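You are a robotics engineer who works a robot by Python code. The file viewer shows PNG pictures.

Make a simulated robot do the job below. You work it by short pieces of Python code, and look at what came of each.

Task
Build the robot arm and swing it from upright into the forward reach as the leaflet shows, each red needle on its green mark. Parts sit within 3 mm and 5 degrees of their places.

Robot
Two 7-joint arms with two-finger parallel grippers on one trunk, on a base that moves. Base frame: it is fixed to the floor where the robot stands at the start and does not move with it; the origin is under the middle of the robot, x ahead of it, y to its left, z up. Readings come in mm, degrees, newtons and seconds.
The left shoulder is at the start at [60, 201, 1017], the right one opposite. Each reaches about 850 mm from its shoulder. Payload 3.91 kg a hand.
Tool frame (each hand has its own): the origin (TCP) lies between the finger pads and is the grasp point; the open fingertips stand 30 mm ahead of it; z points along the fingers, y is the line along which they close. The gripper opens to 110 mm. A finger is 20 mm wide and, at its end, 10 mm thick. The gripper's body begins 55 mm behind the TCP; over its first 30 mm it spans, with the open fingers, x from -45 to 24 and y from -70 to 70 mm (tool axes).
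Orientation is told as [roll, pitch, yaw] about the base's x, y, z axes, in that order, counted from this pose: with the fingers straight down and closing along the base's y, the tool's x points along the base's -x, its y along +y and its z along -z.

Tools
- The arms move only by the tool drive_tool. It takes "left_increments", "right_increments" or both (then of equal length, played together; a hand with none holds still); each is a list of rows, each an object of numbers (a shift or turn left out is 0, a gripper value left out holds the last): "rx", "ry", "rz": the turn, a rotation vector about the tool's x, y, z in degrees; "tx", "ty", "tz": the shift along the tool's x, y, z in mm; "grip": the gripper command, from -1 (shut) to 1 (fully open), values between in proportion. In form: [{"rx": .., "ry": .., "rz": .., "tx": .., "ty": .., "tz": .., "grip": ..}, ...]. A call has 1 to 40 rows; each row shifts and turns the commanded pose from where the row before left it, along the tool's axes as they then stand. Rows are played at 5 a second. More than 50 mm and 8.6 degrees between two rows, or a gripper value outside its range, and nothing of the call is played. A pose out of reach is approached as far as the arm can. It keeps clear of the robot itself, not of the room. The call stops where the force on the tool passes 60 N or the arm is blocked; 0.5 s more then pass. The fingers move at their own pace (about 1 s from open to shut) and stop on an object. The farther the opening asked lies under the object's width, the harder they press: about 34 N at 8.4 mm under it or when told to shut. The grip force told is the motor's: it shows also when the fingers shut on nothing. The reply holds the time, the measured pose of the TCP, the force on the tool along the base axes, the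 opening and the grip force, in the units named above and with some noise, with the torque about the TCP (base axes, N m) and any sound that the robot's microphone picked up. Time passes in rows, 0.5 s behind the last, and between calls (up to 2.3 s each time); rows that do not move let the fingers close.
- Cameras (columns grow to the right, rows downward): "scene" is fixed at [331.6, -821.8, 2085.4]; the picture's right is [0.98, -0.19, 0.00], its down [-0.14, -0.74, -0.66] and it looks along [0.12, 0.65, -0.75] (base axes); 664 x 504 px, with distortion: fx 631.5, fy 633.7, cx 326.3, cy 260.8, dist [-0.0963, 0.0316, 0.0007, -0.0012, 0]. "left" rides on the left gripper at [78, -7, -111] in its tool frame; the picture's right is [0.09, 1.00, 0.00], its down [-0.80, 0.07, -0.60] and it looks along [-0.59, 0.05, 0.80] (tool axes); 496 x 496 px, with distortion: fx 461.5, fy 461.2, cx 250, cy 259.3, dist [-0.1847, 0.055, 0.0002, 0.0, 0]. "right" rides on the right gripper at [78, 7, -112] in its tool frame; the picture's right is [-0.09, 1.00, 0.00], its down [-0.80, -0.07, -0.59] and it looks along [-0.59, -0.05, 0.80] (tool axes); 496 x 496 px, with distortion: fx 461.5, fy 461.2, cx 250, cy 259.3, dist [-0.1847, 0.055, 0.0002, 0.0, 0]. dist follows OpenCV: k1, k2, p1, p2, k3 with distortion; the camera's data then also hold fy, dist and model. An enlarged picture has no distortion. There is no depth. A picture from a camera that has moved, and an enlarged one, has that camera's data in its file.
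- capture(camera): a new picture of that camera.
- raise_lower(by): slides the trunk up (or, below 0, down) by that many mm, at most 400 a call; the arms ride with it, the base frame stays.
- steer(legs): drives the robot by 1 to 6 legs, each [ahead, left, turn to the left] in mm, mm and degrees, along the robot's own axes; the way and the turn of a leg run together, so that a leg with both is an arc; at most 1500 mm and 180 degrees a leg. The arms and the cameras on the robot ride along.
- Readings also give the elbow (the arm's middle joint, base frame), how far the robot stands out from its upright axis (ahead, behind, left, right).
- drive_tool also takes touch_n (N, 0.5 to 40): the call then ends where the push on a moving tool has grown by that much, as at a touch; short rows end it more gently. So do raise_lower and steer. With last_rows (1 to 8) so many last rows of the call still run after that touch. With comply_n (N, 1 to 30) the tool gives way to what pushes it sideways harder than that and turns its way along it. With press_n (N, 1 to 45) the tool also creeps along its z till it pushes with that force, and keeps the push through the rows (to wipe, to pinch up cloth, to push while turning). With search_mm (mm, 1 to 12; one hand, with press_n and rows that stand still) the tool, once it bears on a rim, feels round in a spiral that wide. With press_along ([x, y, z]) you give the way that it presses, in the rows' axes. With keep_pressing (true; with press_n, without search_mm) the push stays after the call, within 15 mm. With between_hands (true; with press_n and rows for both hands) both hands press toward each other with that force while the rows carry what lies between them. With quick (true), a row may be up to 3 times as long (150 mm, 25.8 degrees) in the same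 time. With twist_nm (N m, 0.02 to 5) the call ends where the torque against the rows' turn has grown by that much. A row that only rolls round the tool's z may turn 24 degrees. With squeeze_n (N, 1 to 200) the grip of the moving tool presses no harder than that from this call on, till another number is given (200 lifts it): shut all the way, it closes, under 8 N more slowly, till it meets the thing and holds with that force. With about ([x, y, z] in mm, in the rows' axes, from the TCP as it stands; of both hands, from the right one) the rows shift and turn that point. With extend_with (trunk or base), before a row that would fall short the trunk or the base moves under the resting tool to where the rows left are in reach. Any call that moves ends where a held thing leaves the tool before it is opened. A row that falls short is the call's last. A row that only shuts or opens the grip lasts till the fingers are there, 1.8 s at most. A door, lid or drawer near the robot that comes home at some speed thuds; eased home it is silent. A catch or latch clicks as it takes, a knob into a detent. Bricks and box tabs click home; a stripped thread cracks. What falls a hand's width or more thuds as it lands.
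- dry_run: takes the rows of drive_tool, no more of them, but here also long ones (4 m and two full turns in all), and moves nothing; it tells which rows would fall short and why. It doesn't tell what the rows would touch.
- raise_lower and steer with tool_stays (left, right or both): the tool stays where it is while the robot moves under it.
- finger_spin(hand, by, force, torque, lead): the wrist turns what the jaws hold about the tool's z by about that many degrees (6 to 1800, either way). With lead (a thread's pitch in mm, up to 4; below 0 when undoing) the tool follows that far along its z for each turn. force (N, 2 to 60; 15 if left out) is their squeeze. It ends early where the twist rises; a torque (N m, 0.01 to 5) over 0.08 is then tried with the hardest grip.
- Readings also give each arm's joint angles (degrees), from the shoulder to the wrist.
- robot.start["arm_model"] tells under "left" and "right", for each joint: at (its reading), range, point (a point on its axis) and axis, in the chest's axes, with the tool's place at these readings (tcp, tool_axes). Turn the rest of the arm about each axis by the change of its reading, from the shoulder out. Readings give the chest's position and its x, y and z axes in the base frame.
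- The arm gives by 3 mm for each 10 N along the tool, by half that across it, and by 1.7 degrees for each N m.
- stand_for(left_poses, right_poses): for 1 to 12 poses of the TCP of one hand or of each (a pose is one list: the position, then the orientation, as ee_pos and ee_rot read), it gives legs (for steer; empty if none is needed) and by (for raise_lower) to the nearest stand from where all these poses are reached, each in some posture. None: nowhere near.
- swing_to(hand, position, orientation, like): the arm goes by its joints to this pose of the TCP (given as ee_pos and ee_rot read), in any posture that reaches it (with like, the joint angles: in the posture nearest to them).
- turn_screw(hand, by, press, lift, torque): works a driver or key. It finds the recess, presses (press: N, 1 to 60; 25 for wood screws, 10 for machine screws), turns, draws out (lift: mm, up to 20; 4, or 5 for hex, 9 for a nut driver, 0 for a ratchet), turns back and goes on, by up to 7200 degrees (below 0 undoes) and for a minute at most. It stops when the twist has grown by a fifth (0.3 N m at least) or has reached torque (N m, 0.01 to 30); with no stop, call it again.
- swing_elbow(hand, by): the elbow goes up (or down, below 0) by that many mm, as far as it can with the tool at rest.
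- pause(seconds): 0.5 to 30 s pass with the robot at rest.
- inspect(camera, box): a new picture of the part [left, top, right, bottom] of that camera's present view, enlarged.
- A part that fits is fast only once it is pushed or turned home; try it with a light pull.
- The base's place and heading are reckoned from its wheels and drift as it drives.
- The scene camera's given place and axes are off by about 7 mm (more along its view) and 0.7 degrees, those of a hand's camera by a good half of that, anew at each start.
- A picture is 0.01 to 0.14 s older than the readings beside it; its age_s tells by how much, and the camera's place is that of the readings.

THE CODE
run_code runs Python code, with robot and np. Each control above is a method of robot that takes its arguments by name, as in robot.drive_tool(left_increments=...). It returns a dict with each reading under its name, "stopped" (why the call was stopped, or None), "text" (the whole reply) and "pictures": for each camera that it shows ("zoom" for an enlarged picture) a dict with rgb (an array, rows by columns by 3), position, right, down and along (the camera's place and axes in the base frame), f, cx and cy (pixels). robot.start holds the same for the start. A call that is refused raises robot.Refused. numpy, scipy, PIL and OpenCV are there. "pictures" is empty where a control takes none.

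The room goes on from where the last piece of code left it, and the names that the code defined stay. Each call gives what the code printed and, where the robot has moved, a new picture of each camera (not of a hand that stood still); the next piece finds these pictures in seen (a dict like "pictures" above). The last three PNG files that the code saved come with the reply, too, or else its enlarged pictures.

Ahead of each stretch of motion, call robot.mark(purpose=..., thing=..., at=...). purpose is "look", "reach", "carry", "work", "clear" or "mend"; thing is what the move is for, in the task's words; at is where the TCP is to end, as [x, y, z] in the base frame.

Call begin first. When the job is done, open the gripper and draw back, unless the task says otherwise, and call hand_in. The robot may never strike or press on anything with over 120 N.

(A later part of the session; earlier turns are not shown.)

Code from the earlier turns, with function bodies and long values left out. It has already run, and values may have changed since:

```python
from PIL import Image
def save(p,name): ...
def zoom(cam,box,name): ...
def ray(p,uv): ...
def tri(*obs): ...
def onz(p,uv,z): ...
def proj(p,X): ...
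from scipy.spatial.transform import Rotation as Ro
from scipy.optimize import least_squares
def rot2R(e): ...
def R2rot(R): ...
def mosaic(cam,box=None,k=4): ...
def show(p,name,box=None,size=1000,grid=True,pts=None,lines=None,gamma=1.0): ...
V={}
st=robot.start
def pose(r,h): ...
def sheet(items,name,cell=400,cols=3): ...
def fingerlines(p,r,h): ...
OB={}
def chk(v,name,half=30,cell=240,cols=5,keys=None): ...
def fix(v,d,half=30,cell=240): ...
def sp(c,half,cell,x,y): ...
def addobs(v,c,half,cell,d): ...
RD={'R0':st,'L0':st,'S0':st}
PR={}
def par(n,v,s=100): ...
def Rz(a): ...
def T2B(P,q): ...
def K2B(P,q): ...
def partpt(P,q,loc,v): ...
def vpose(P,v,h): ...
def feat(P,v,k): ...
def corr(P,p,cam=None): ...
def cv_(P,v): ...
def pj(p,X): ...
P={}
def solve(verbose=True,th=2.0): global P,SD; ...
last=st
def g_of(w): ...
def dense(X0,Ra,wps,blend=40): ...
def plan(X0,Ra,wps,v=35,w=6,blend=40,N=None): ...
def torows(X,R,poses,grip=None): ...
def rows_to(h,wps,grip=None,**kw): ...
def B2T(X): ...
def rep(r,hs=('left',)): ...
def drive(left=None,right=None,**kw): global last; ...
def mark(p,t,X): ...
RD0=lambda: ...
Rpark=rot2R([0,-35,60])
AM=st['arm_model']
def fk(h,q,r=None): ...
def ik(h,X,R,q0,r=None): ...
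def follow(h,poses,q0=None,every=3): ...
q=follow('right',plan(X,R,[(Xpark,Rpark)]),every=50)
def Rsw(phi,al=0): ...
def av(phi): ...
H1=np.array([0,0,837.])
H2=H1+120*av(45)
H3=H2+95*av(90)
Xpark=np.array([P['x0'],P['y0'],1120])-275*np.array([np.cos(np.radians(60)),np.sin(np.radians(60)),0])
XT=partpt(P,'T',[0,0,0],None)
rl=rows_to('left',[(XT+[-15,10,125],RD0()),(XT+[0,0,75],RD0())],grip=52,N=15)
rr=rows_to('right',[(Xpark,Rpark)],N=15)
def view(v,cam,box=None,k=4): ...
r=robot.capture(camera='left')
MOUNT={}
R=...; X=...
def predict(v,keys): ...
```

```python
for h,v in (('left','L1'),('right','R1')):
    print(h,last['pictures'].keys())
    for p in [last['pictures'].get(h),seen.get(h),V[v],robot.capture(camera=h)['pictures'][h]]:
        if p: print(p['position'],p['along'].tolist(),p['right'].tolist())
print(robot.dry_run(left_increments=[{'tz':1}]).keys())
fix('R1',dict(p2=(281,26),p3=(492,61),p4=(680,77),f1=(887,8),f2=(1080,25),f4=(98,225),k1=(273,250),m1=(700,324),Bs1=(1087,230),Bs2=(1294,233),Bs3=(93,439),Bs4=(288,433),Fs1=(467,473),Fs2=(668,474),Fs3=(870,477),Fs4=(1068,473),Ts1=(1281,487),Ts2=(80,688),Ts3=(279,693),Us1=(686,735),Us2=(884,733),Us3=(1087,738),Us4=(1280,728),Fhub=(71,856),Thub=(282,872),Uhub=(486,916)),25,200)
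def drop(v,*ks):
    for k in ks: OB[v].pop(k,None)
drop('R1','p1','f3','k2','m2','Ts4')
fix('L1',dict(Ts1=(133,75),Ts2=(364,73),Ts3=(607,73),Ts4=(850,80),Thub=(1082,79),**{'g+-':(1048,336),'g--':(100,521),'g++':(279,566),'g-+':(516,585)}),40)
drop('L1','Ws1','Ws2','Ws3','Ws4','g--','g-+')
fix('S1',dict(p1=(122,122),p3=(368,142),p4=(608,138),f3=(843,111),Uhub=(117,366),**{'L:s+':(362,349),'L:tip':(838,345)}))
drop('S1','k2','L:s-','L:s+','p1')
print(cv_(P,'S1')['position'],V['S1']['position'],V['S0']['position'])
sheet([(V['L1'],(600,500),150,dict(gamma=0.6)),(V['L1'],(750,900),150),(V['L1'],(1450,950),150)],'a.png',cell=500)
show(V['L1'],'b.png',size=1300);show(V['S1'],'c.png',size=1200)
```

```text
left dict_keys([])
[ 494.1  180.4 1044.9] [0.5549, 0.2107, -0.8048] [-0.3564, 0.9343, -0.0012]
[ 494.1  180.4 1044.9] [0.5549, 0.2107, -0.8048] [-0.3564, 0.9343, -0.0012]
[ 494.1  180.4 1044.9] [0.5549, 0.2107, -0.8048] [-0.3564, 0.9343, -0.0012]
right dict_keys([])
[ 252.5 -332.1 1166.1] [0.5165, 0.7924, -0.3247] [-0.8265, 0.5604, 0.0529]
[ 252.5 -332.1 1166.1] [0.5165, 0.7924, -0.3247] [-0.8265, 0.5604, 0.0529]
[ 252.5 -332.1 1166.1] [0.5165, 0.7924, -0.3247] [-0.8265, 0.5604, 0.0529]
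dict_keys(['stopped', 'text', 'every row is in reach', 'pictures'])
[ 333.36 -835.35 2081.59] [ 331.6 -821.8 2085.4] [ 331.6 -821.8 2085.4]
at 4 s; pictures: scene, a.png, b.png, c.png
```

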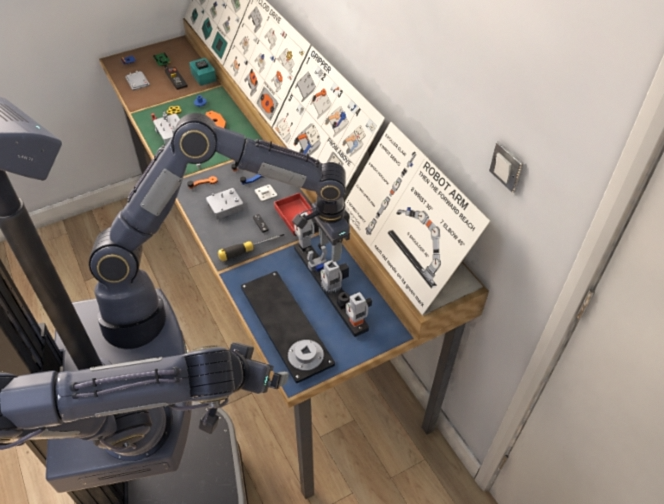

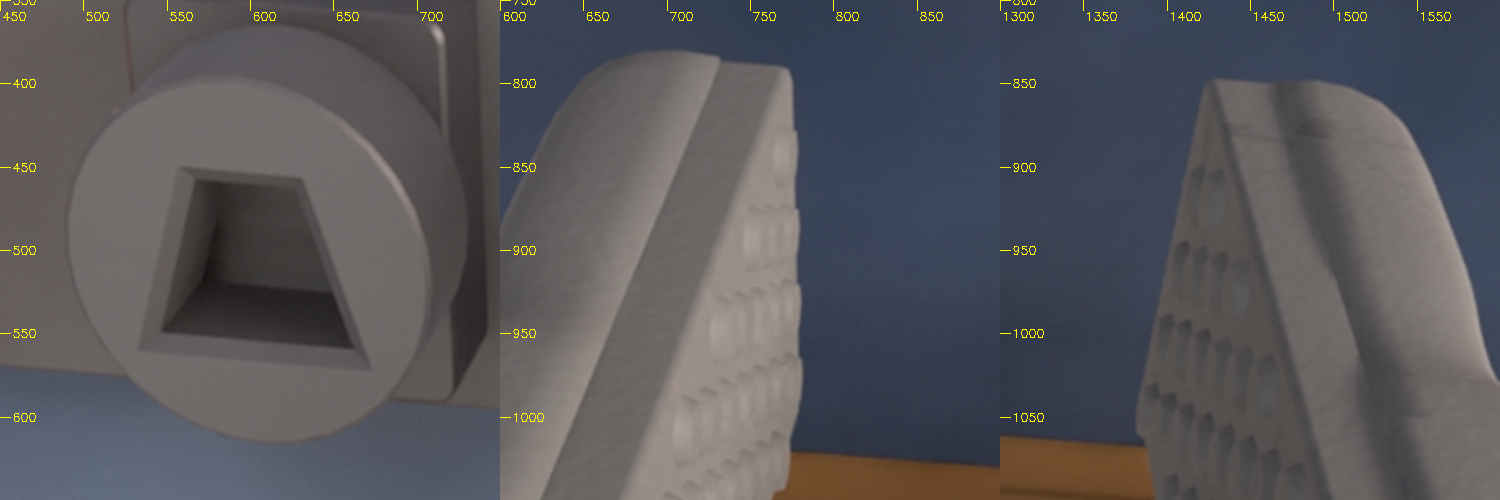

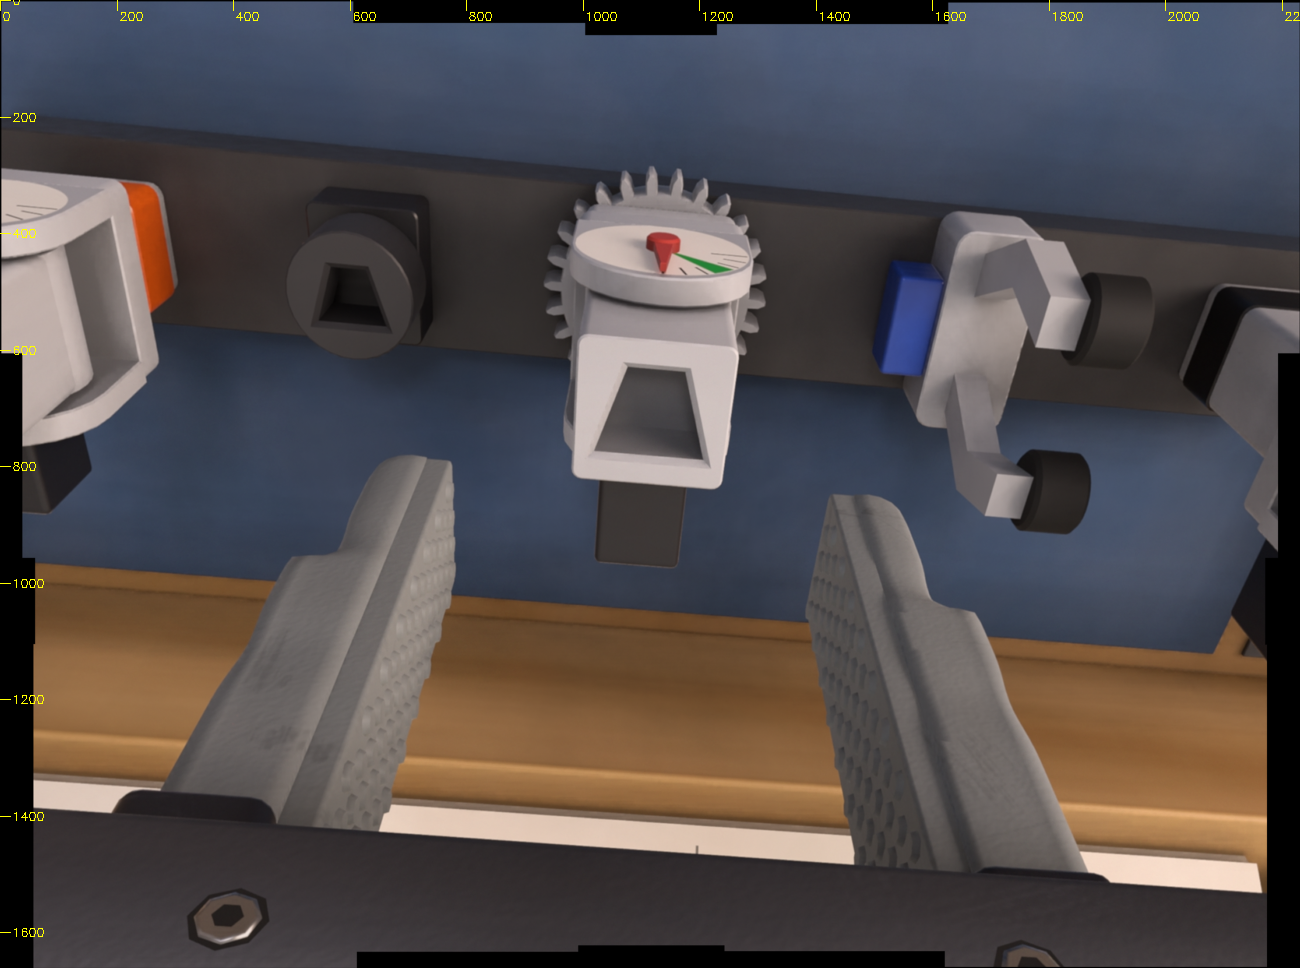

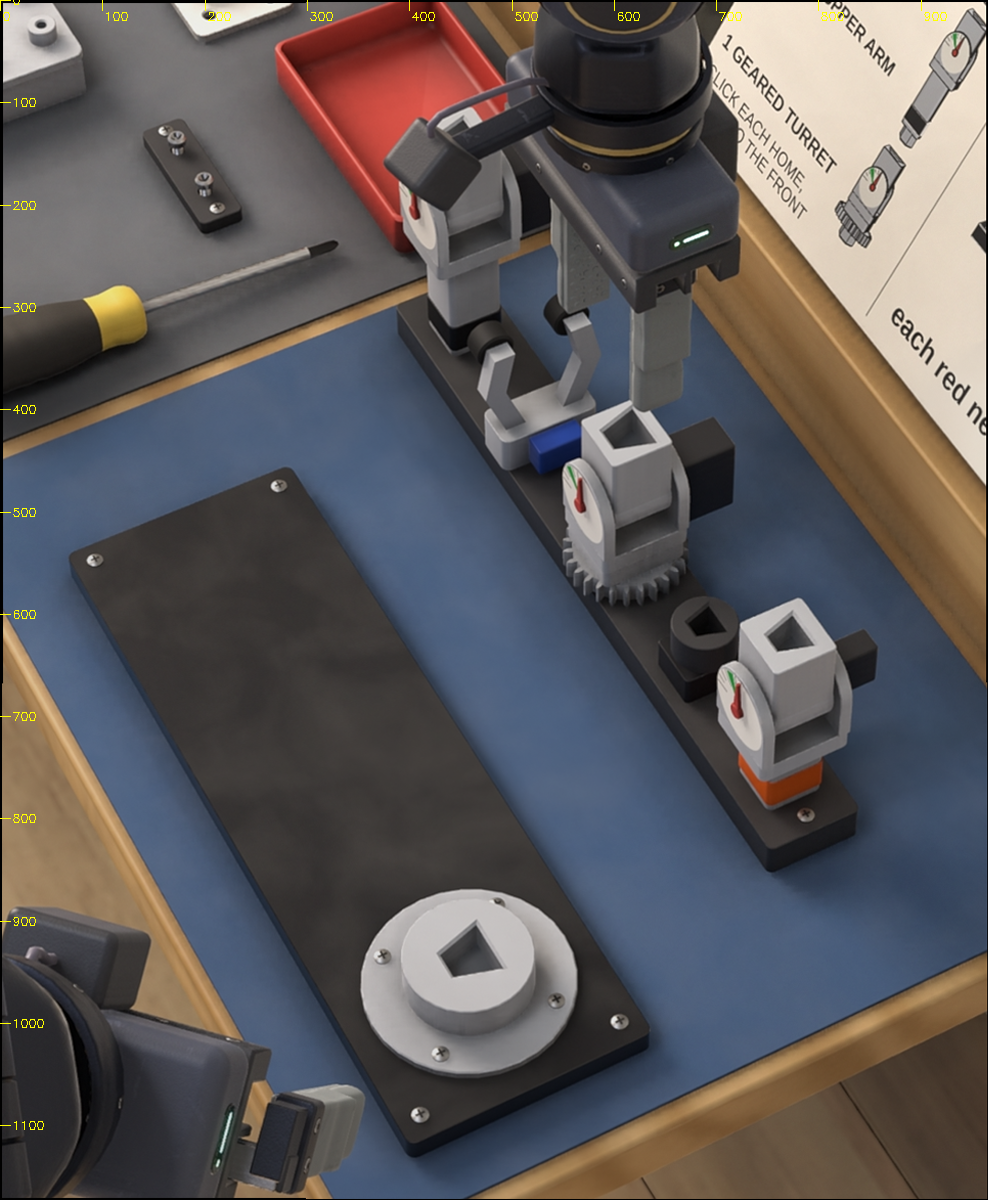

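```python
addobs('L1',(600,500),150,500,dict(Ws1=(181,167),Ws2=(305,177),Ws3=(373,371),Ws4=(137,350)))
addobs('L1',(750,900),150,500,{'g--':(795,400)})
addobs('L1',(1450,950),150,500,{'g-+':(1140,412)})
par('Wz',805,30)
def upd_mount():
    for h in('left','right'):
        ts=[];Rs=[]
        for v in V:
            if V[v]['cam']==h and v in RD:
                X,R=pose(RD[v],h);p=V[v];ts.append(R.T@(p['position']-X));Rs.append(R.T@np.stack([p['right'],p['down'],p['along']],1))
        nom=np.array([78,-7,-111.] if h=='left' else [78,7,-112.])
        MOUNT[h]=((np.sum(ts,0)+5*nom)/(len(ts)+5),Ro.from_matrix(Rs).mean().as_matrix())
    TP.clear()
TP={}
def tool_from_cam(p,h):
    C=Ro.from_matrix(np.stack([p['right'],p['down'],p['along']],1)).as_matrix();R=C@MOUNT[h][1].T
    return p['position']-R@MOUNT[h][0],R
def tp(v):
    if v not in TP: TP[v]=tool_from_cam(V[v],V[v]['cam'])
    return TP[v]
def vpose(P,v,h):
    X,R=tp(v)
    if f'{v}_0' in P:
        X=X+np.array([P[f'{v}_{i}'] for i in range(3)]);R=Ro.from_rotvec([P[f'{v}_{i}'] for i in range(3,6)],degrees=True).as_matrix()@R
    return X,R
def cv_(P,v):
    q=corr(P,V[v]);cam=V[v]['cam']
    if f'{v}_0' in P:
        X0,Ra=tp(v);X1,Rb=vpose(P,v,cam);D=Rb@Ra.T
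        q['position']=X1+D@(q['position']-X0)
        for a in('right','down','along'): q[a]=D@q[a]
    return q
upd_mount()
def setslack(a,b):
    for v in OB:
        if V[v]['cam']!='scene':
            for i in range(6): PR[f'{v}_{i}']=(0,a if i<3 else b)
for sl in [(0.05,0.01),(0.5,0.12)]:
    setslack(*sl);solve()
    for v in ['L0','L1','R0','R1']:
        h=V[v]['cam'];X,R=pose(RD[v],h);X0,Ra=tp(v);Xk,Rk,_=fk(h,RD[v][h+'_joint angles'],RD[v])
        print(v,'corr',np.array([P[f'{v}_{i}'] for i in range(6)]),'reading-cam',X-X0,Ro.from_matrix(R@Ra.T).as_rotvec(degrees=True),'fk-cam',Xk-X0,Ro.from_matrix(Rk@Ra.T).as_rotvec(degrees=True))
print(tp('L1')[0],R2rot(tp('L1')[1]),tp('L0')[0],R2rot(tp('L0')[1]),tp('R1')[0],R2rot(tp('R1')[1]),tp('R0')[0],R2rot(tp('R0')[1]),Xpark)
```

```text
cost 86.33190471085138 dof 240
R0 g++ [-2.4  -1.55]
L0 g-+ [ 0.82 -3.13]
S0 R:tip [ 3.21 -2.15]
L1 g-- [0.86 5.85]
L1 g-+ [ 0.61 -2.3 ]
scene0=5.88±2.08; scene1=6.45±2.44; scene2=-12.20±4.62; scene3=-0.05±0.09; scene4=0.76±0.08; scene5=1.31±0.05; scenef=-0.13±0.28; left0=3.51±0.28; left1=0.88±0.44; left2=2.81±0.79; left3=0.24±0.09; left4=-0.09±0.09; left5=-0.28±0.06; leftf=-0.11±0.25; right0=-2.37±0.16; right1=-0.84±0.35; right2=7.24±0.72; right3=0.01±0.05; right4=0.07±0.04; right5=0.28±0.04; rightf=0.10±0.15; x0=461.58±0.17; y0=14.64±0.15; th=16.04±0.05; pw=44.87±0.08; pu=-0.01±0.16; pv0=-44.89±0.14; pv1=275.40±0.31; pz=756.64±0.60; fa=26.10±0.06; fz=760.58±0.57; ku=159.74±0.32; kth=-0.00±0.07; kv0=3.11±0.22; kv1=337.28±0.48; kz=762.53±0.78; gw=9.70±0.07; gd=0.86±0.15; gz=29.12±0.58; gbx=20.03±6.13; gby=26.46±2.49; gbz=-62.11±4.92; sx=5.49±0.45; sy=17.16±2.60; sz=-50.06±2.97; ty=9.52±0.73; tz=29.32±0.82; Bz=776.78±0.55; Ba=10.97±0.07; Bn=6.74±0.09; Bw=13.44±0.10; Fz=858.35±0.61; Fa=8.45±0.10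; Fn=5.32±0.10; Fw=10.44±0.10; Fv=24.97±0.16; Fu=0.20±0.26; Fyaw=-0.05±0.29; Tz=847.30±0.67; Ta=9.97±0.06; Tn=6.31±0.07; Tw=12.58±0.08; Tv=159.33±0.24; Tu=-0.21±0.22; Tyaw=0.06±0.20; Uz=886.83±0.68; Ua=8.80±0.16; Un=5.81±0.27; Uw=11.78±0.28; Uv=315.07±0.36; Uu=0.28±0.28; Uyaw=-0.60±0.57; Wz=794.21±0.71; Wa=7.40±0.06; Wn=4.79±0.09; Ww=9.44±0.09; Wv=89.63±0.26; Wu=-0.30±0.24; Wyaw=-0.31±0.34; hubu=-23.75±0.15; hubz=-35.85±0.21
L0 corr [-0.01 -0.01 -0.    0.    0.   -0.  ] reading-cam [-0.49 -0.66  0.93] [-0.08  0.    0.03] fk-cam [-1.86 -0.6   1.62] [-0.02 -0.17  0.02]
L1 corr [-0.    0.01 -0.01  0.   -0.    0.  ] reading-cam [ 0.53  1.12 -0.45] [ 0.07  0.02 -0.03] fk-cam [-0.6  -0.74  0.91] [-0.01 -0.1   0.07]
R0 corr [ 0.02 -0.01  0.02 -0.   -0.   -0.  ] reading-cam [ 1.71 -0.21  1.38] [ 0.1  -0.07 -0.07] fk-cam [ 0.13 -0.77  2.2 ] [ 0.04 -0.12 -0.17]
R1 corr [-0.01  0.   -0.01 -0.    0.    0.  ] reading-cam [-0.27  0.09  0.86] [-0.12 -0.07  0.  ] fk-cam [-1.46 -1.12  1.45] [ 0.05 -0.12 -0.06]
cost 73.79181709655664 dof 240
L0 g-+ [ 0.6  -2.38]
S0 R:tip [ 2.72 -1.58]
L1 g-- [1.11 5.16]
L1 g-+ [ 0.57 -2.05]
scene0=4.15±2.41; scene1=4.65±2.96; scene2=-13.01±4.93; scene3=-0.11±0.11; scene4=0.83±0.09; scene5=1.19±0.08; scenef=-0.11±0.28; left0=3.45±0.37; left1=0.27±0.58; left2=2.93±0.90; left3=0.10±0.16; left4=-0.07±0.12; left5=-0.37±0.08; leftf=-0.03±0.27; right0=-2.25±0.32; right1=-1.25±0.49; right2=7.72±0.80; right3=-0.04±0.11; right4=0.04±0.10; right5=0.18±0.07; rightf=0.01±0.20; x0=462.14±0.45; y0=14.59±0.44; th=16.13±0.07; pw=44.91±0.10; pu=0.03±0.17; pv0=-44.93±0.16; pv1=275.11±0.48; pz=756.32±0.85; fa=26.12±0.07; fz=760.34±0.82; ku=159.96±0.46; kth=0.04±0.07; kv0=3.04±0.28; kv1=336.88±0.68; kz=762.39±1.03; gw=9.71±0.08; gd=0.86±0.18; gz=29.51±0.63; gbx=18.47±7.80; gby=27.22±3.18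; gbz=-60.27±6.31; sx=5.50±0.45; sy=16.07±2.78; sz=-48.88±3.21; ty=9.53±0.76; tz=29.31±0.85; Bz=776.52±0.79; Ba=10.99±0.07; Bn=6.74±0.09; Bw=13.44±0.10; Fz=858.29±0.85; Fa=8.47±0.10; Fn=5.32±0.10; Fw=10.45±0.11; Fv=25.05±0.26; Fu=0.07±0.27; Fyaw=-0.06±0.30; Tz=846.89±0.89; Ta=9.97±0.07; Tn=6.31±0.08; Tw=12.56±0.09; Tv=159.59±0.39; Tu=-0.16±0.24; Tyaw=-0.03±0.23; Uz=886.65±0.88; Ua=8.83±0.16; Un=5.79±0.27; Uw=11.73±0.28; Uv=314.87±0.53; Uu=0.15±0.29; Uyaw=-0.45±0.58; Wz=793.54±0.96; Wa=7.41±0.07; Wn=4.79±0.09; Ww=9.44±0.10; Wv=89.95±0.35; Wu=-0.10±0.27; Wyaw=-0.39±0.35; hubu=-23.63±0.18; hubz=-35.95±0.22
L0 corr [-0.28 -0.3  -0.01 -0.01  0.05 -0.05] reading-cam [-0.49 -0.66  0.93] [-0.08  0.    0.03] fk-cam [-1.86 -0.6   1.62] [-0.02 -0.17  0.02]
L1 corr [ 0.18  0.32 -0.24  0.08 -0.02 -0.03] reading-cam [ 0.53  1.12 -0.45] [ 0.07  0.02 -0.03] fk-cam [-0.6  -0.74  0.91] [-0.01 -0.1   0.07]
R0 corr [ 0.3   0.08  0.49  0.03 -0.04 -0.01] reading-cam [ 1.71 -0.21  1.38] [ 0.1  -0.07 -0.07] fk-cam [ 0.13 -0.77  2.2 ] [ 0.04 -0.12 -0.17]
R1 corr [-0.07  0.14  0.02 -0.04 -0.01  0.03] reading-cam [-0.27  0.09  0.86] [-0.12 -0.07  0.  ] fk-cam [-1.46 -1.12  1.45] [ 0.05 -0.12 -0.06]
[567.07 208.48 933.85] [ 0.02  0.1  15.83] [ 356.29  408.16 1009.07] [ 0.08  0.1  -0.03] [ 322.27 -224.59 1118.94] [  0.15 -34.67  60.02] [ 442.99  -31.39 1013.22] [0.   0.07 0.07] [ 323.9  -224.17 1120.  ]
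at 4 s; pictures: none, as the robot has not moved
```

```python
for n,v,s in [('pw',45,.05),('pu',0,.05),('pv0',-45,.05),('pv1',275,.05),('ku',160,.05),('kth',0,.01),('Fv',25,.2),('Wv',90,.2),('Tv',160,.2),('Uv',315,.2),('Fu',0,.2),('Wu',0,.2),('Tu',0,.2),('Uu',0,.2)]: par(n,v,s)
drop('L1','g--')
setslack(0.15,0.03);solve()
def cur(h='left'):
    p=robot.capture(camera=h)['pictures'][h];return tool_from_cam(p,h)
def rows_to(h,wps,grip=None,**kw):
    X,R=cur(h);return torows(X,R,plan(X,R,wps,**kw),grip)
def where(h='left'):
    X,R=cur(h);print(h,'true T',B2T(X),'rot',R2rot(R)-[0,0,P['th']]);return X,R
XT=partpt(P,'T',[0,0,0],None);print(B2T(XT));where()
mark('reach','geared turret',XT)
r=drive(rows_to('left',[(XT+[0,0,40],RD0()),(XT,RD0())],grip=42,v=16));where()
```

```text
cost 85.38564626987636 dof 238
R0 g-- [2.12 0.5 ]
S0 R:tip [ 3.53 -1.8 ]
scene0=3.66±2.02; scene1=4.43±2.10; scene2=-13.09±4.56; scene3=-0.13±0.07; scene4=0.86±0.07; scene5=1.30±0.05; scenef=-0.12±0.28; left0=3.69±0.24; left1=0.64±0.43; left2=2.93±0.80; left3=0.17±0.09; left4=-0.17±0.08; left5=-0.29±0.05; leftf=-0.01±0.25; right0=-2.22±0.17; right1=-0.79±0.37; right2=7.65±0.73; right3=0.03±0.05; right4=0.01±0.04; right5=0.26±0.04; rightf=0.04±0.14; x0=461.80±0.23; y0=14.35±0.19; th=16.01±0.05; pw=44.97±0.04; pu=-0.00±0.05; pv0=-44.99±0.05; pv1=275.02±0.05; pz=756.20±0.60; fa=26.11±0.05; fz=760.20±0.55; ku=160.00±0.05; kth=0.00±0.01; kv0=3.13±0.20; kv1=336.93±0.34; kz=761.89±0.66; gw=9.73±0.08; gd=0.73±0.17; gz=29.03±0.59; gbx=22.26±6.40; gby=25.50±2.61; gbz=-63.74±5.18; sx=5.50±0.45; sy=16.18±2.54; sz=-48.82±2.92; ty=9.68±0.73; tz=29.43±0.83; Bz=776.41±0.54; Ba=10.98±0.07; Bn=6.74±0.09; Bw=13.44±0.10; Fz=857.92±0.59; Fa=8.46±0.10; Fn=5.32±0.10; Fw=10.44±0.10; Fv=25.04±0.12; Fu=0.08±0.16; Fyaw=-0.00±0.28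; Tz=846.39±0.64; Ta=10.00±0.06; Tn=6.33±0.07; Tw=12.61±0.08; Tv=159.82±0.13; Tu=-0.07±0.14; Tyaw=0.10±0.19; Uz=886.31±0.67; Ua=8.82±0.16; Un=5.79±0.27; Uw=11.74±0.28; Uv=315.00±0.16; Uu=0.08±0.15; Uyaw=-0.40±0.47; Wz=793.32±0.67; Wa=7.42±0.06; Wn=4.80±0.09; Ww=9.47±0.09; Wv=89.91±0.13; Wu=-0.14±0.14; Wyaw=-0.31±0.34; hubu=-23.78±0.13; hubz=-35.84±0.20
[159.92 159.82 846.39]
left true T [154.74 157.55 933.85] rot [ 0.02  0.1  -0.18]
t 6.2 stopped: None | left joints allow a turn about the tool's z of: [220.0, -190.0]
left pos [571.5 213.3 845.5] T [160.33 160.96 845.5 ] rot [-0.1 -0.3 16.5] F_T [0.52 1.1  0.4 ] M_T [0.02 0.04 0.02] w 41.8 gf 0.1
left true T [162.34 160.72 845.96] rot [-0.04 -0.27  0.42]
at 6 s; pictures: scene, left
```

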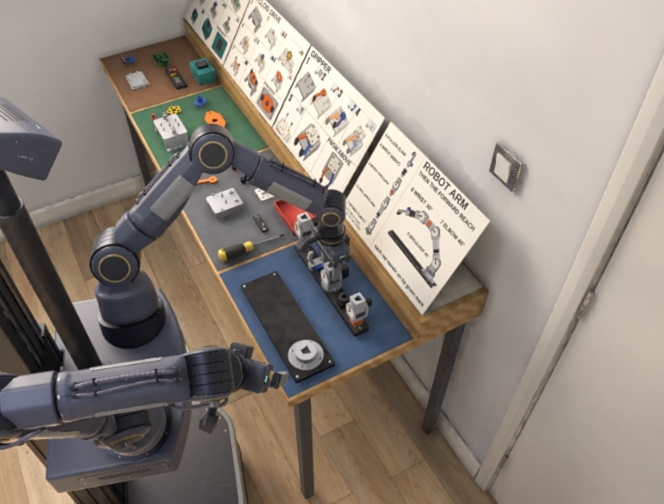

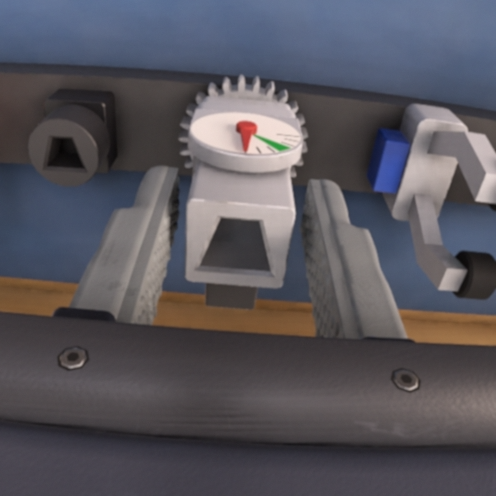

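```python
view('L2','left',[20,60,400,320]);view('S2','scene',[270,220,380,304],k=6);view('R2','right',[220,110,330,230],k=5)
predict('L2',['Ts1','Ts2','Ts3','Ts4','Thub','Ws1','Ws2','Ws3','Ws4','g+-','g++'])
chk('L2','a.png',half=30)
X,R=cur()
def fl2(p,X,R,w): return [pj(p,np.array([X+R@np.array(q) for q in [(-10,s*w/2,-20),(-10,s*w/2,29),(10,s*w/2,29),(10,s*w/2,-20)]])) for s in (1,-1)]
show(V['R2'],'b.png',lines=fl2(cv_(P,'R2'),X,R,43.2),size=900)
show(V['S2'],'c.png',lines=fl2(cv_(P,'S2'),X,R,43.2),size=900)
```

```text
L2 [('Ts1', (868.5, 672.4)), ('Ts2', (1054.6, 688.6)), ('Ts3', (1107.9, 926.0)), ('Ts4', (769.2, 898.6)), ('Thub', (987.8, 297.4)), ('Ws1', (144.1, 326.5)), ('Ws2', (253.1, 337.6)), ('Ws3', (324.7, 494.7)), ('Ws4', (120.7, 474.8)), ('g+-', (711.9, 502.7)), ('g++', (1240.7, 548.3))]
at 6 s; pictures: a.png, b.png, c.png
```

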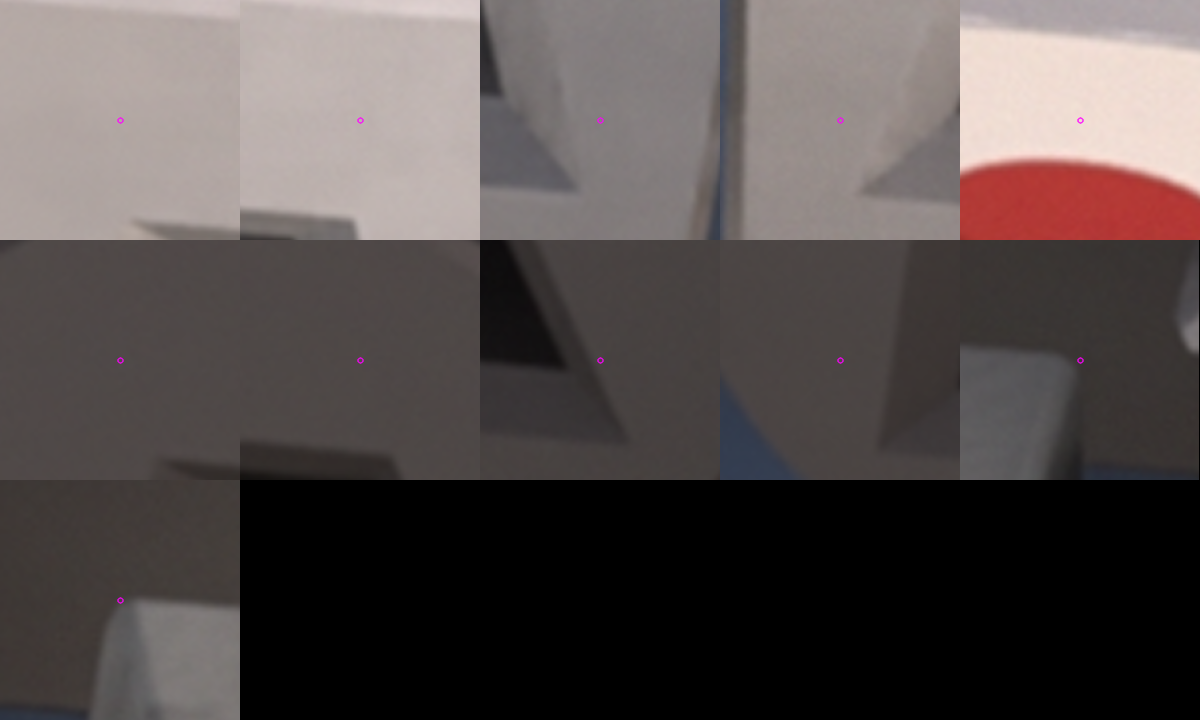

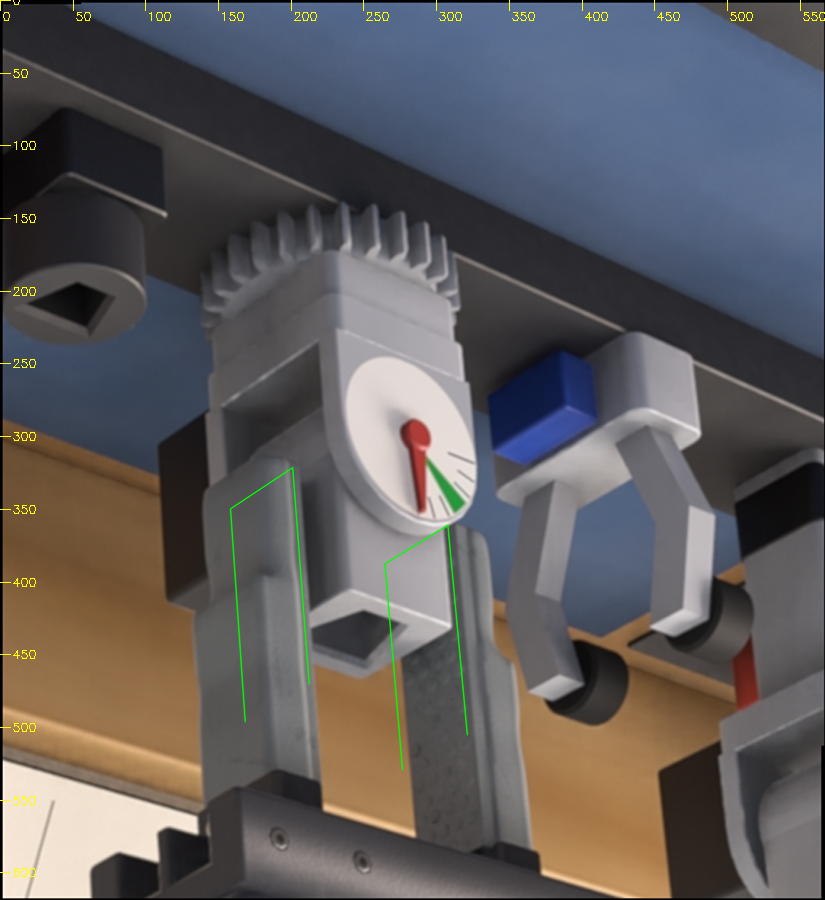

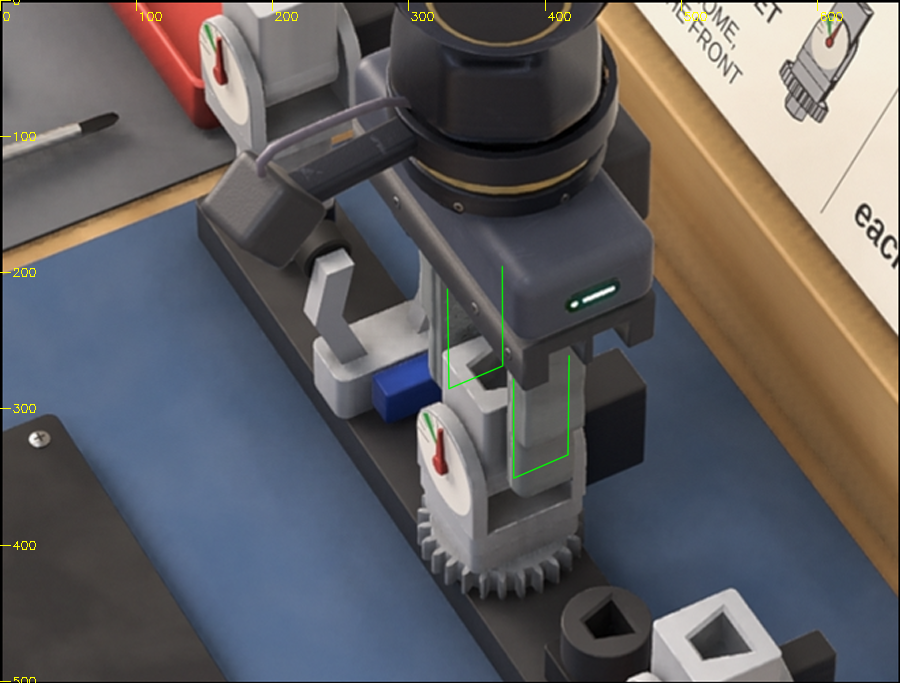

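```python
print(V['R1']['position'],V['R2']['position'],V['R1']['along'].tolist(),V['R2']['along'].tolist(),RD['R1']['right_ee_pos'],RD['R2']['right_ee_pos'],RD['R1']['right_joint angles'],RD['R2']['right_joint angles'],RD['R1']['chest position'],RD['R2']['chest position'],RD['R2']['chest axes'])
fix('L2',dict(Ts1=(128,217),Ts2=(354,220),Ts3=(581,192),Ts4=(858,193),Ws1=(156,456),Ws2=(392,455),Ws3=(630,444),Ws4=(875,448),**{'g+-':(1077,357),'g++':(119,597)}))
drop('L2','Thub')
def setslack(a=0.5,b=0.05):
    for v in OB:
        h=V[v]['cam']
        if h!='scene':
            X,R=pose(RD[v],h);X0,Ra=tp(v);d=np.r_[X-X0,Ro.from_matrix(R@Ra.T).as_rotvec(degrees=True)]/2
            for i in range(6): PR[f'{v}_{i}']=(d[i],a if i<3 else b)
upd_mount();setslack();solve()
def report(vs):
    for v in vs:
        h=V[v]['cam'];X,R=pose(RD[v],h);X0,Ra=tp(v);Xk,Rk,_=fk(h,RD[v][h+'_joint angles'],RD[v]);Xt,Rt=vpose(P,v,h)
        print(v,'T',B2T(Xt),R2rot(Rt)-[0,0,P['th']],'reading',X-Xt,'cam',X0-Xt,'fk',Xk-Xt)
report(['L0','L1','L2','R0','R1'])
```

```text
[ 252.5 -332.1 1166.1] [ 252.5 -332.1 1166.2] [0.5165, 0.7924, -0.3247] [0.5166, 0.7924, -0.3246] [322.0, -224.5, 1119.8] [322.0, -224.4, 1120.0] [-11.2, -19.2, -12.4, 112.6, 7.2, 69.8, -65.7] [-11.2, -19.2, -12.4, 112.6, 7.2, 69.8, -65.7] [1.8, -0.6, 1016.4] [1.9, -0.6, 1016.4] [[1.0, 0.0, -0.0016], [0.0, 1.0, 0.0002], [0.0016, -0.0002, 1.0]]
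cost 78.2178473384624 dof 258
S0 R:tip [ 2.43 -1.38]
S1 L:tip [-2.13 -1.01]
scene0=2.27±2.12; scene1=3.63±2.14; scene2=-14.01±4.58; scene3=-0.15±0.07; scene4=0.91±0.08; scene5=1.14±0.06; scenef=-0.10±0.28; left0=3.58±0.27; left1=-0.02±0.48; left2=2.25±0.80; left3=0.06±0.11; left4=-0.09±0.09; left5=-0.36±0.06; leftf=0.19±0.25; right0=-2.12±0.22; right1=-0.98±0.41; right2=7.47±0.74; right3=0.02±0.07; right4=0.01±0.07; right5=0.12±0.05; rightf=0.07±0.16; x0=462.64±0.35; y0=14.53±0.30; th=16.15±0.06; pw=45.00±0.04; pu=0.00±0.05; pv0=-45.00±0.05; pv1=275.00±0.05; pz=755.91±0.72; fa=26.16±0.05; fz=759.94±0.70; ku=160.01±0.05; kth=0.00±0.01; kv0=2.92±0.21; kv1=336.91±0.35; kz=762.13±0.76; gw=9.77±0.07; gd=0.87±0.15; gz=29.41±0.61; gbx=19.48±7.19; gby=26.90±2.93; gbz=-61.21±5.84; sx=5.50±0.45; sy=15.76±2.55; sz=-48.50±2.94; ty=9.66±0.75; tz=29.29±0.84; Bz=776.17±0.69; Ba=11.01±0.07; Bn=6.75±0.09; Bw=13.46±0.10; Fz=858.21±0.70; Fa=8.47±0.10; Fn=5.32±0.10; Fw=10.45±0.10; Fv=24.99±0.13; Fu=0.03±0.16; Fyaw=-0.01±0.28; Tz=846.26±0.73; Ta=9.98±0.05; Tn=6.31±0.04; Tw=12.49±0.06; Tv=159.88±0.14; Tu=-0.03±0.14; Tyaw=-0.06±0.14; Uz=886.24±0.77; Ua=8.85±0.16; Un=5.77±0.27; Uw=11.69±0.28; Uv=314.98±0.16; Uu=0.04±0.15; Uyaw=-0.19±0.49; Wz=793.29±0.76; Wa=7.44±0.04; Wn=4.80±0.05; Ww=9.49±0.06; Wv=90.09±0.14; Wu=0.03±0.15; Wyaw=-0.29±0.22; hubu=-23.65±0.14; hubz=-35.94±0.21
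L0 T [   6.69  407.57 1009.22] [  0.04   0.1  -16.15] reading [ 0.07 -0.38  0.78] cam [ 0.31  0.31 -0.2 ] fk [-1.3  -0.32  1.47]
L1 T [155.05 157.72 933.42] [ 0.04  0.07 -0.3 ] reading [-0.11  0.46 -0.02] cam [-0.88 -0.7   0.39] fk [-1.24 -1.4   1.34]
L2 T [160.4  160.64 846.36] [-0.06 -0.27  0.31] reading [-0.54 -0.13 -0.86] cam [ 1.22  0.15 -0.45] fk [-0.34 -1.23  1.42]
R0 T [ -30.78  -38.89 1013.97] [  0.03   0.06 -16.09] reading [ 0.81 -0.21  0.63] cam [-0.85  0.02 -0.67] fk [-0.76 -0.77  1.45]
R1 T [-201.51 -190.54 1119.46] [  0.06 -34.63  43.93] reading [-0.06  0.04  0.34] cam [ 0.19 -0.05 -0.43] fk [-1.25 -1.18  0.93]
at 6 s; pictures: none, as the robot has not moved
```

```python
def cur(h='left'):
    p=robot.capture(camera=h)['pictures'][h];Xc,Rc=tool_from_cam(p,h);X,R=pose(last,h);Xk,_,_=fk(h,last[h+'_joint angles'])
    return (Xc+X+Xk+np.array([1,1,-1.4]))/3,Ro.from_matrix([Rc,Rc,R]).mean().as_matrix()
X,R=vpose(P,'L2','left');XT=partpt(P,'T',[0,0,0],None)
rows=torows(X,R,[(XT,RD0())],36)+[{'grip':-1}]
r=drive(rows);where();print(r['text'][-200:])
```

```text
t 7.3 stopped: None | left joints allow a turn about the tool's z of: [220.0, -190.0]
left pos [571.6 211.6 846.1] T [159.47 159.   846.1 ] rot [ 0.   0.3 16. ] F_T [ 0.04  0.51 -0.1 ] M_T [-0.07  0.    0.01] w 29.5 gf 34.0
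left true T [160.08 159.47 846.15] rot [ 0.14  0.31 -0.21]
, 129.0]
robot x, y, heading: [1.6, 1.4, 0.2]
stands out: [623.0, 287.0, 345.0, 396.0]
chest position: [1.9, -0.6, 1016.4]
chest axes: [[1.0, 0.0, -0.0016], [0.0, 1.0, 0.0002], [0.0016, -0.0002, 1.0]]
at 7 s; pictures: scene, left
```

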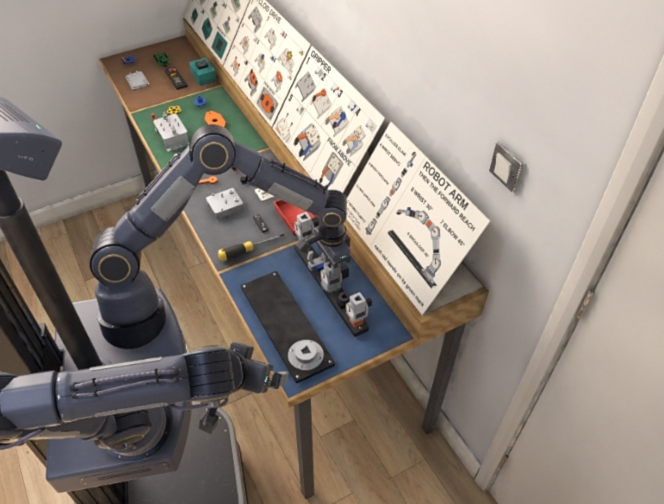

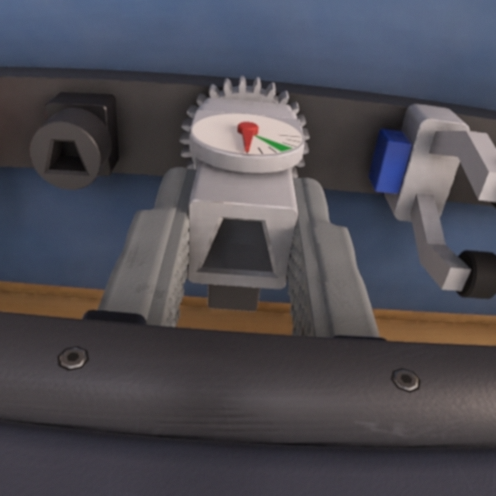

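```python
view('L3','left',[20,60,400,320])
CR={'left':rot2R([0.13,0.22,15.92]),'right':cur('right')[1]}
def drive(left=None,right=None,**kw):
    global last
    if left is not None: kw['left_increments']=left
    if right is not None: kw['right_increments']=right
    last=robot.drive_tool(**kw);hs=[]
    for h,x in(('left',left),('right',right)):
        if x is None: continue
        hs.append(h)
        for row in x: CR[h]=CR[h]@Ro.from_rotvec([row.get(k,0) for k in('rx','ry','rz')],degrees=True).as_matrix()
        Rm=pose(last,h)[1]
        CR[h]=Ro.from_matrix([CR[h],CR[h],Rm]).mean().as_matrix() if np.degrees(Ro.from_matrix(CR[h].T@Rm).magnitude())<1.5 else Rm
    rep(last,hs);return last
def rep(r,hs=('left',)):
    print('t',r['clock'],'stopped:',r['stopped'],*[f'| {k}: {r[k]}' for k in r if k not in st and 'joints allow' not in k])
    for h in hs:
        print(h,'T',B2T(r[h+'_ee_pos']),'rot',np.array(r[h+'_ee_rot']),'F_T',Rz(P['th']).T@np.array(r[h+'_contact_force']),'M_T',Rz(P['th']).T@np.array(r[h+'_wrist_torque']),'w',r[h+'_grip_width'],'gf',r[h+'_grasp_force'],'chest',r['chest position'])
def rows_to(h,wps,grip=None,X=None,**kw):
    X=cur(h)[0] if X is None else X;R=CR[h];return torows(X,R,plan(X,R,wps,**kw),grip)
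def carry_rows(h,up,wps,v=30,**kw):
    X=cur(h)[0];R=CR[h]
    ps=[(X+[0,0,d],R) for d in (3,10,22)]
    Xs=plan(ps[-1][0],R,[(X+[0,0,up],R)]+wps,v=v,**kw)
    return torows(X,R,ps+Xs)
Xe=T2B(P,[0,0,892])
mark('carry','geared turret',T2B(P,[0,0,862]))
r=drive(carry_rows('left',62,[(T2B(P,[0,0,908]),RD0()),(Xe,RD0())],blend=25));where()
```

```text
t 10.7 stopped: None
left T [ -1.55  -0.2  891.5 ] rot [ 0.  -0.1 16. ] F_T [ 0.58 -0.17 -0.9 ] M_T [-0.01  0.02  0.02] w 29.5 gf 34.2 chest [2.8, -1.6, 1017.1]
left true T [ -0.51  -0.09 891.52] rot [ 0.11 -0.06 -0.13]
at 11 s; pictures: scene, left, 180_zoom.png, 181_zoom.png, 182_zoom.png
```

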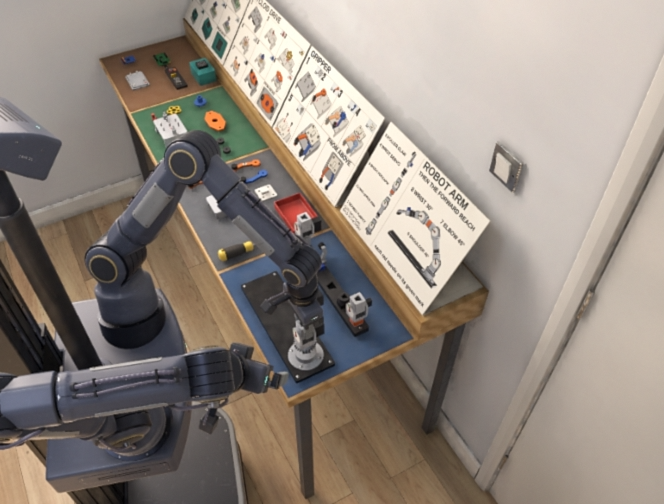

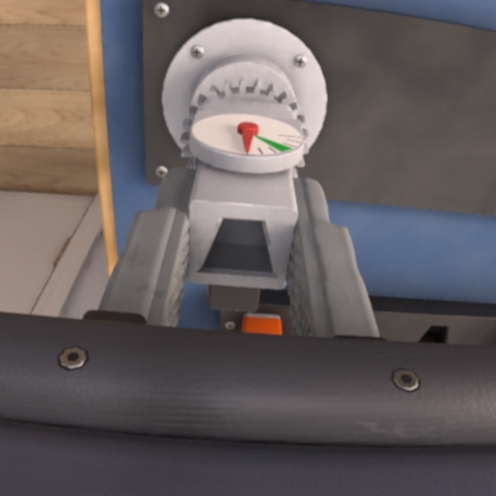

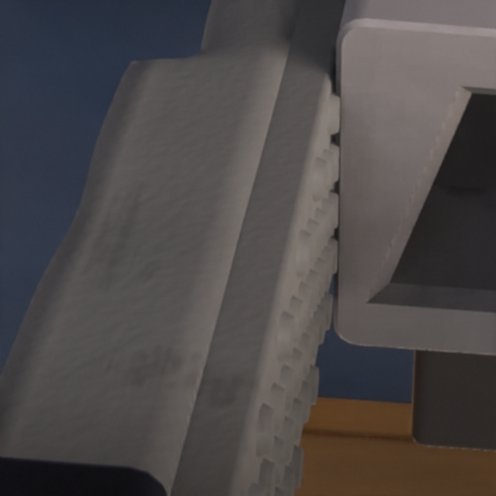

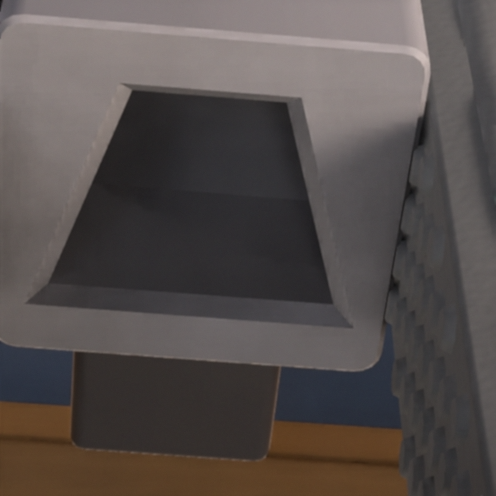

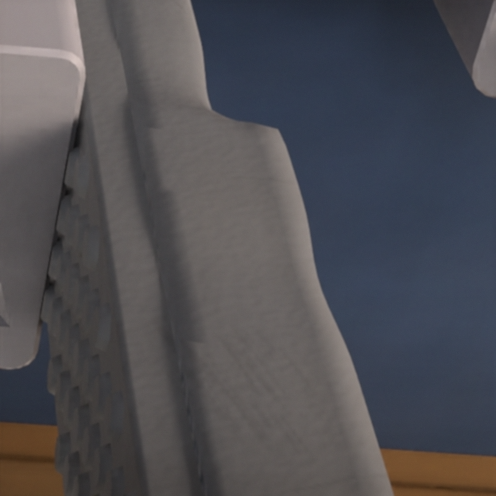

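```python
view('L4','left',[130,0,364,340]);view('S3','scene',[250,300,360,384],k=6);view('R3','right',[200,0,300,180],k=5)
predict('L4',['p1','p2','f1','f4','k1']);predict('L3',['Ts1','Ts2','Ts3','Ts4','Thub','Ws1','Ws2','Ws3','Ws4'])
chk('L4','a.png');chk('L3','b.png')
Image.fromarray(np.hstack([show(V['R3'],None,[0,0,900,900],size=750),show(V['S3'],None,[100,0,604,504],size=750)])).save('c.png')
```

```text
L4 [('p1', (158.7, 56.5)), ('p2', (177.7, 766.5)), ('f1', (315.1, 255.3)), ('f4', (745.0, 297.2)), ('k1', (455.6, 1387.4))]
L3 [('Ts1', (884.1, 701.3)), ('Ts2', (1066.9, 715.4)), ('Ts3', (1119.2, 947.2)), ('Ts4', (788.1, 923.6)), ('Thub', (995.3, 330.2)), ('Ws1', (162.8, 367.6)), ('Ws2', (270.3, 377.1)), ('Ws3', (341.6, 530.5)), ('Ws4', (139.8, 513.5))]
at 11 s; pictures: a.png, b.png, c.png
```

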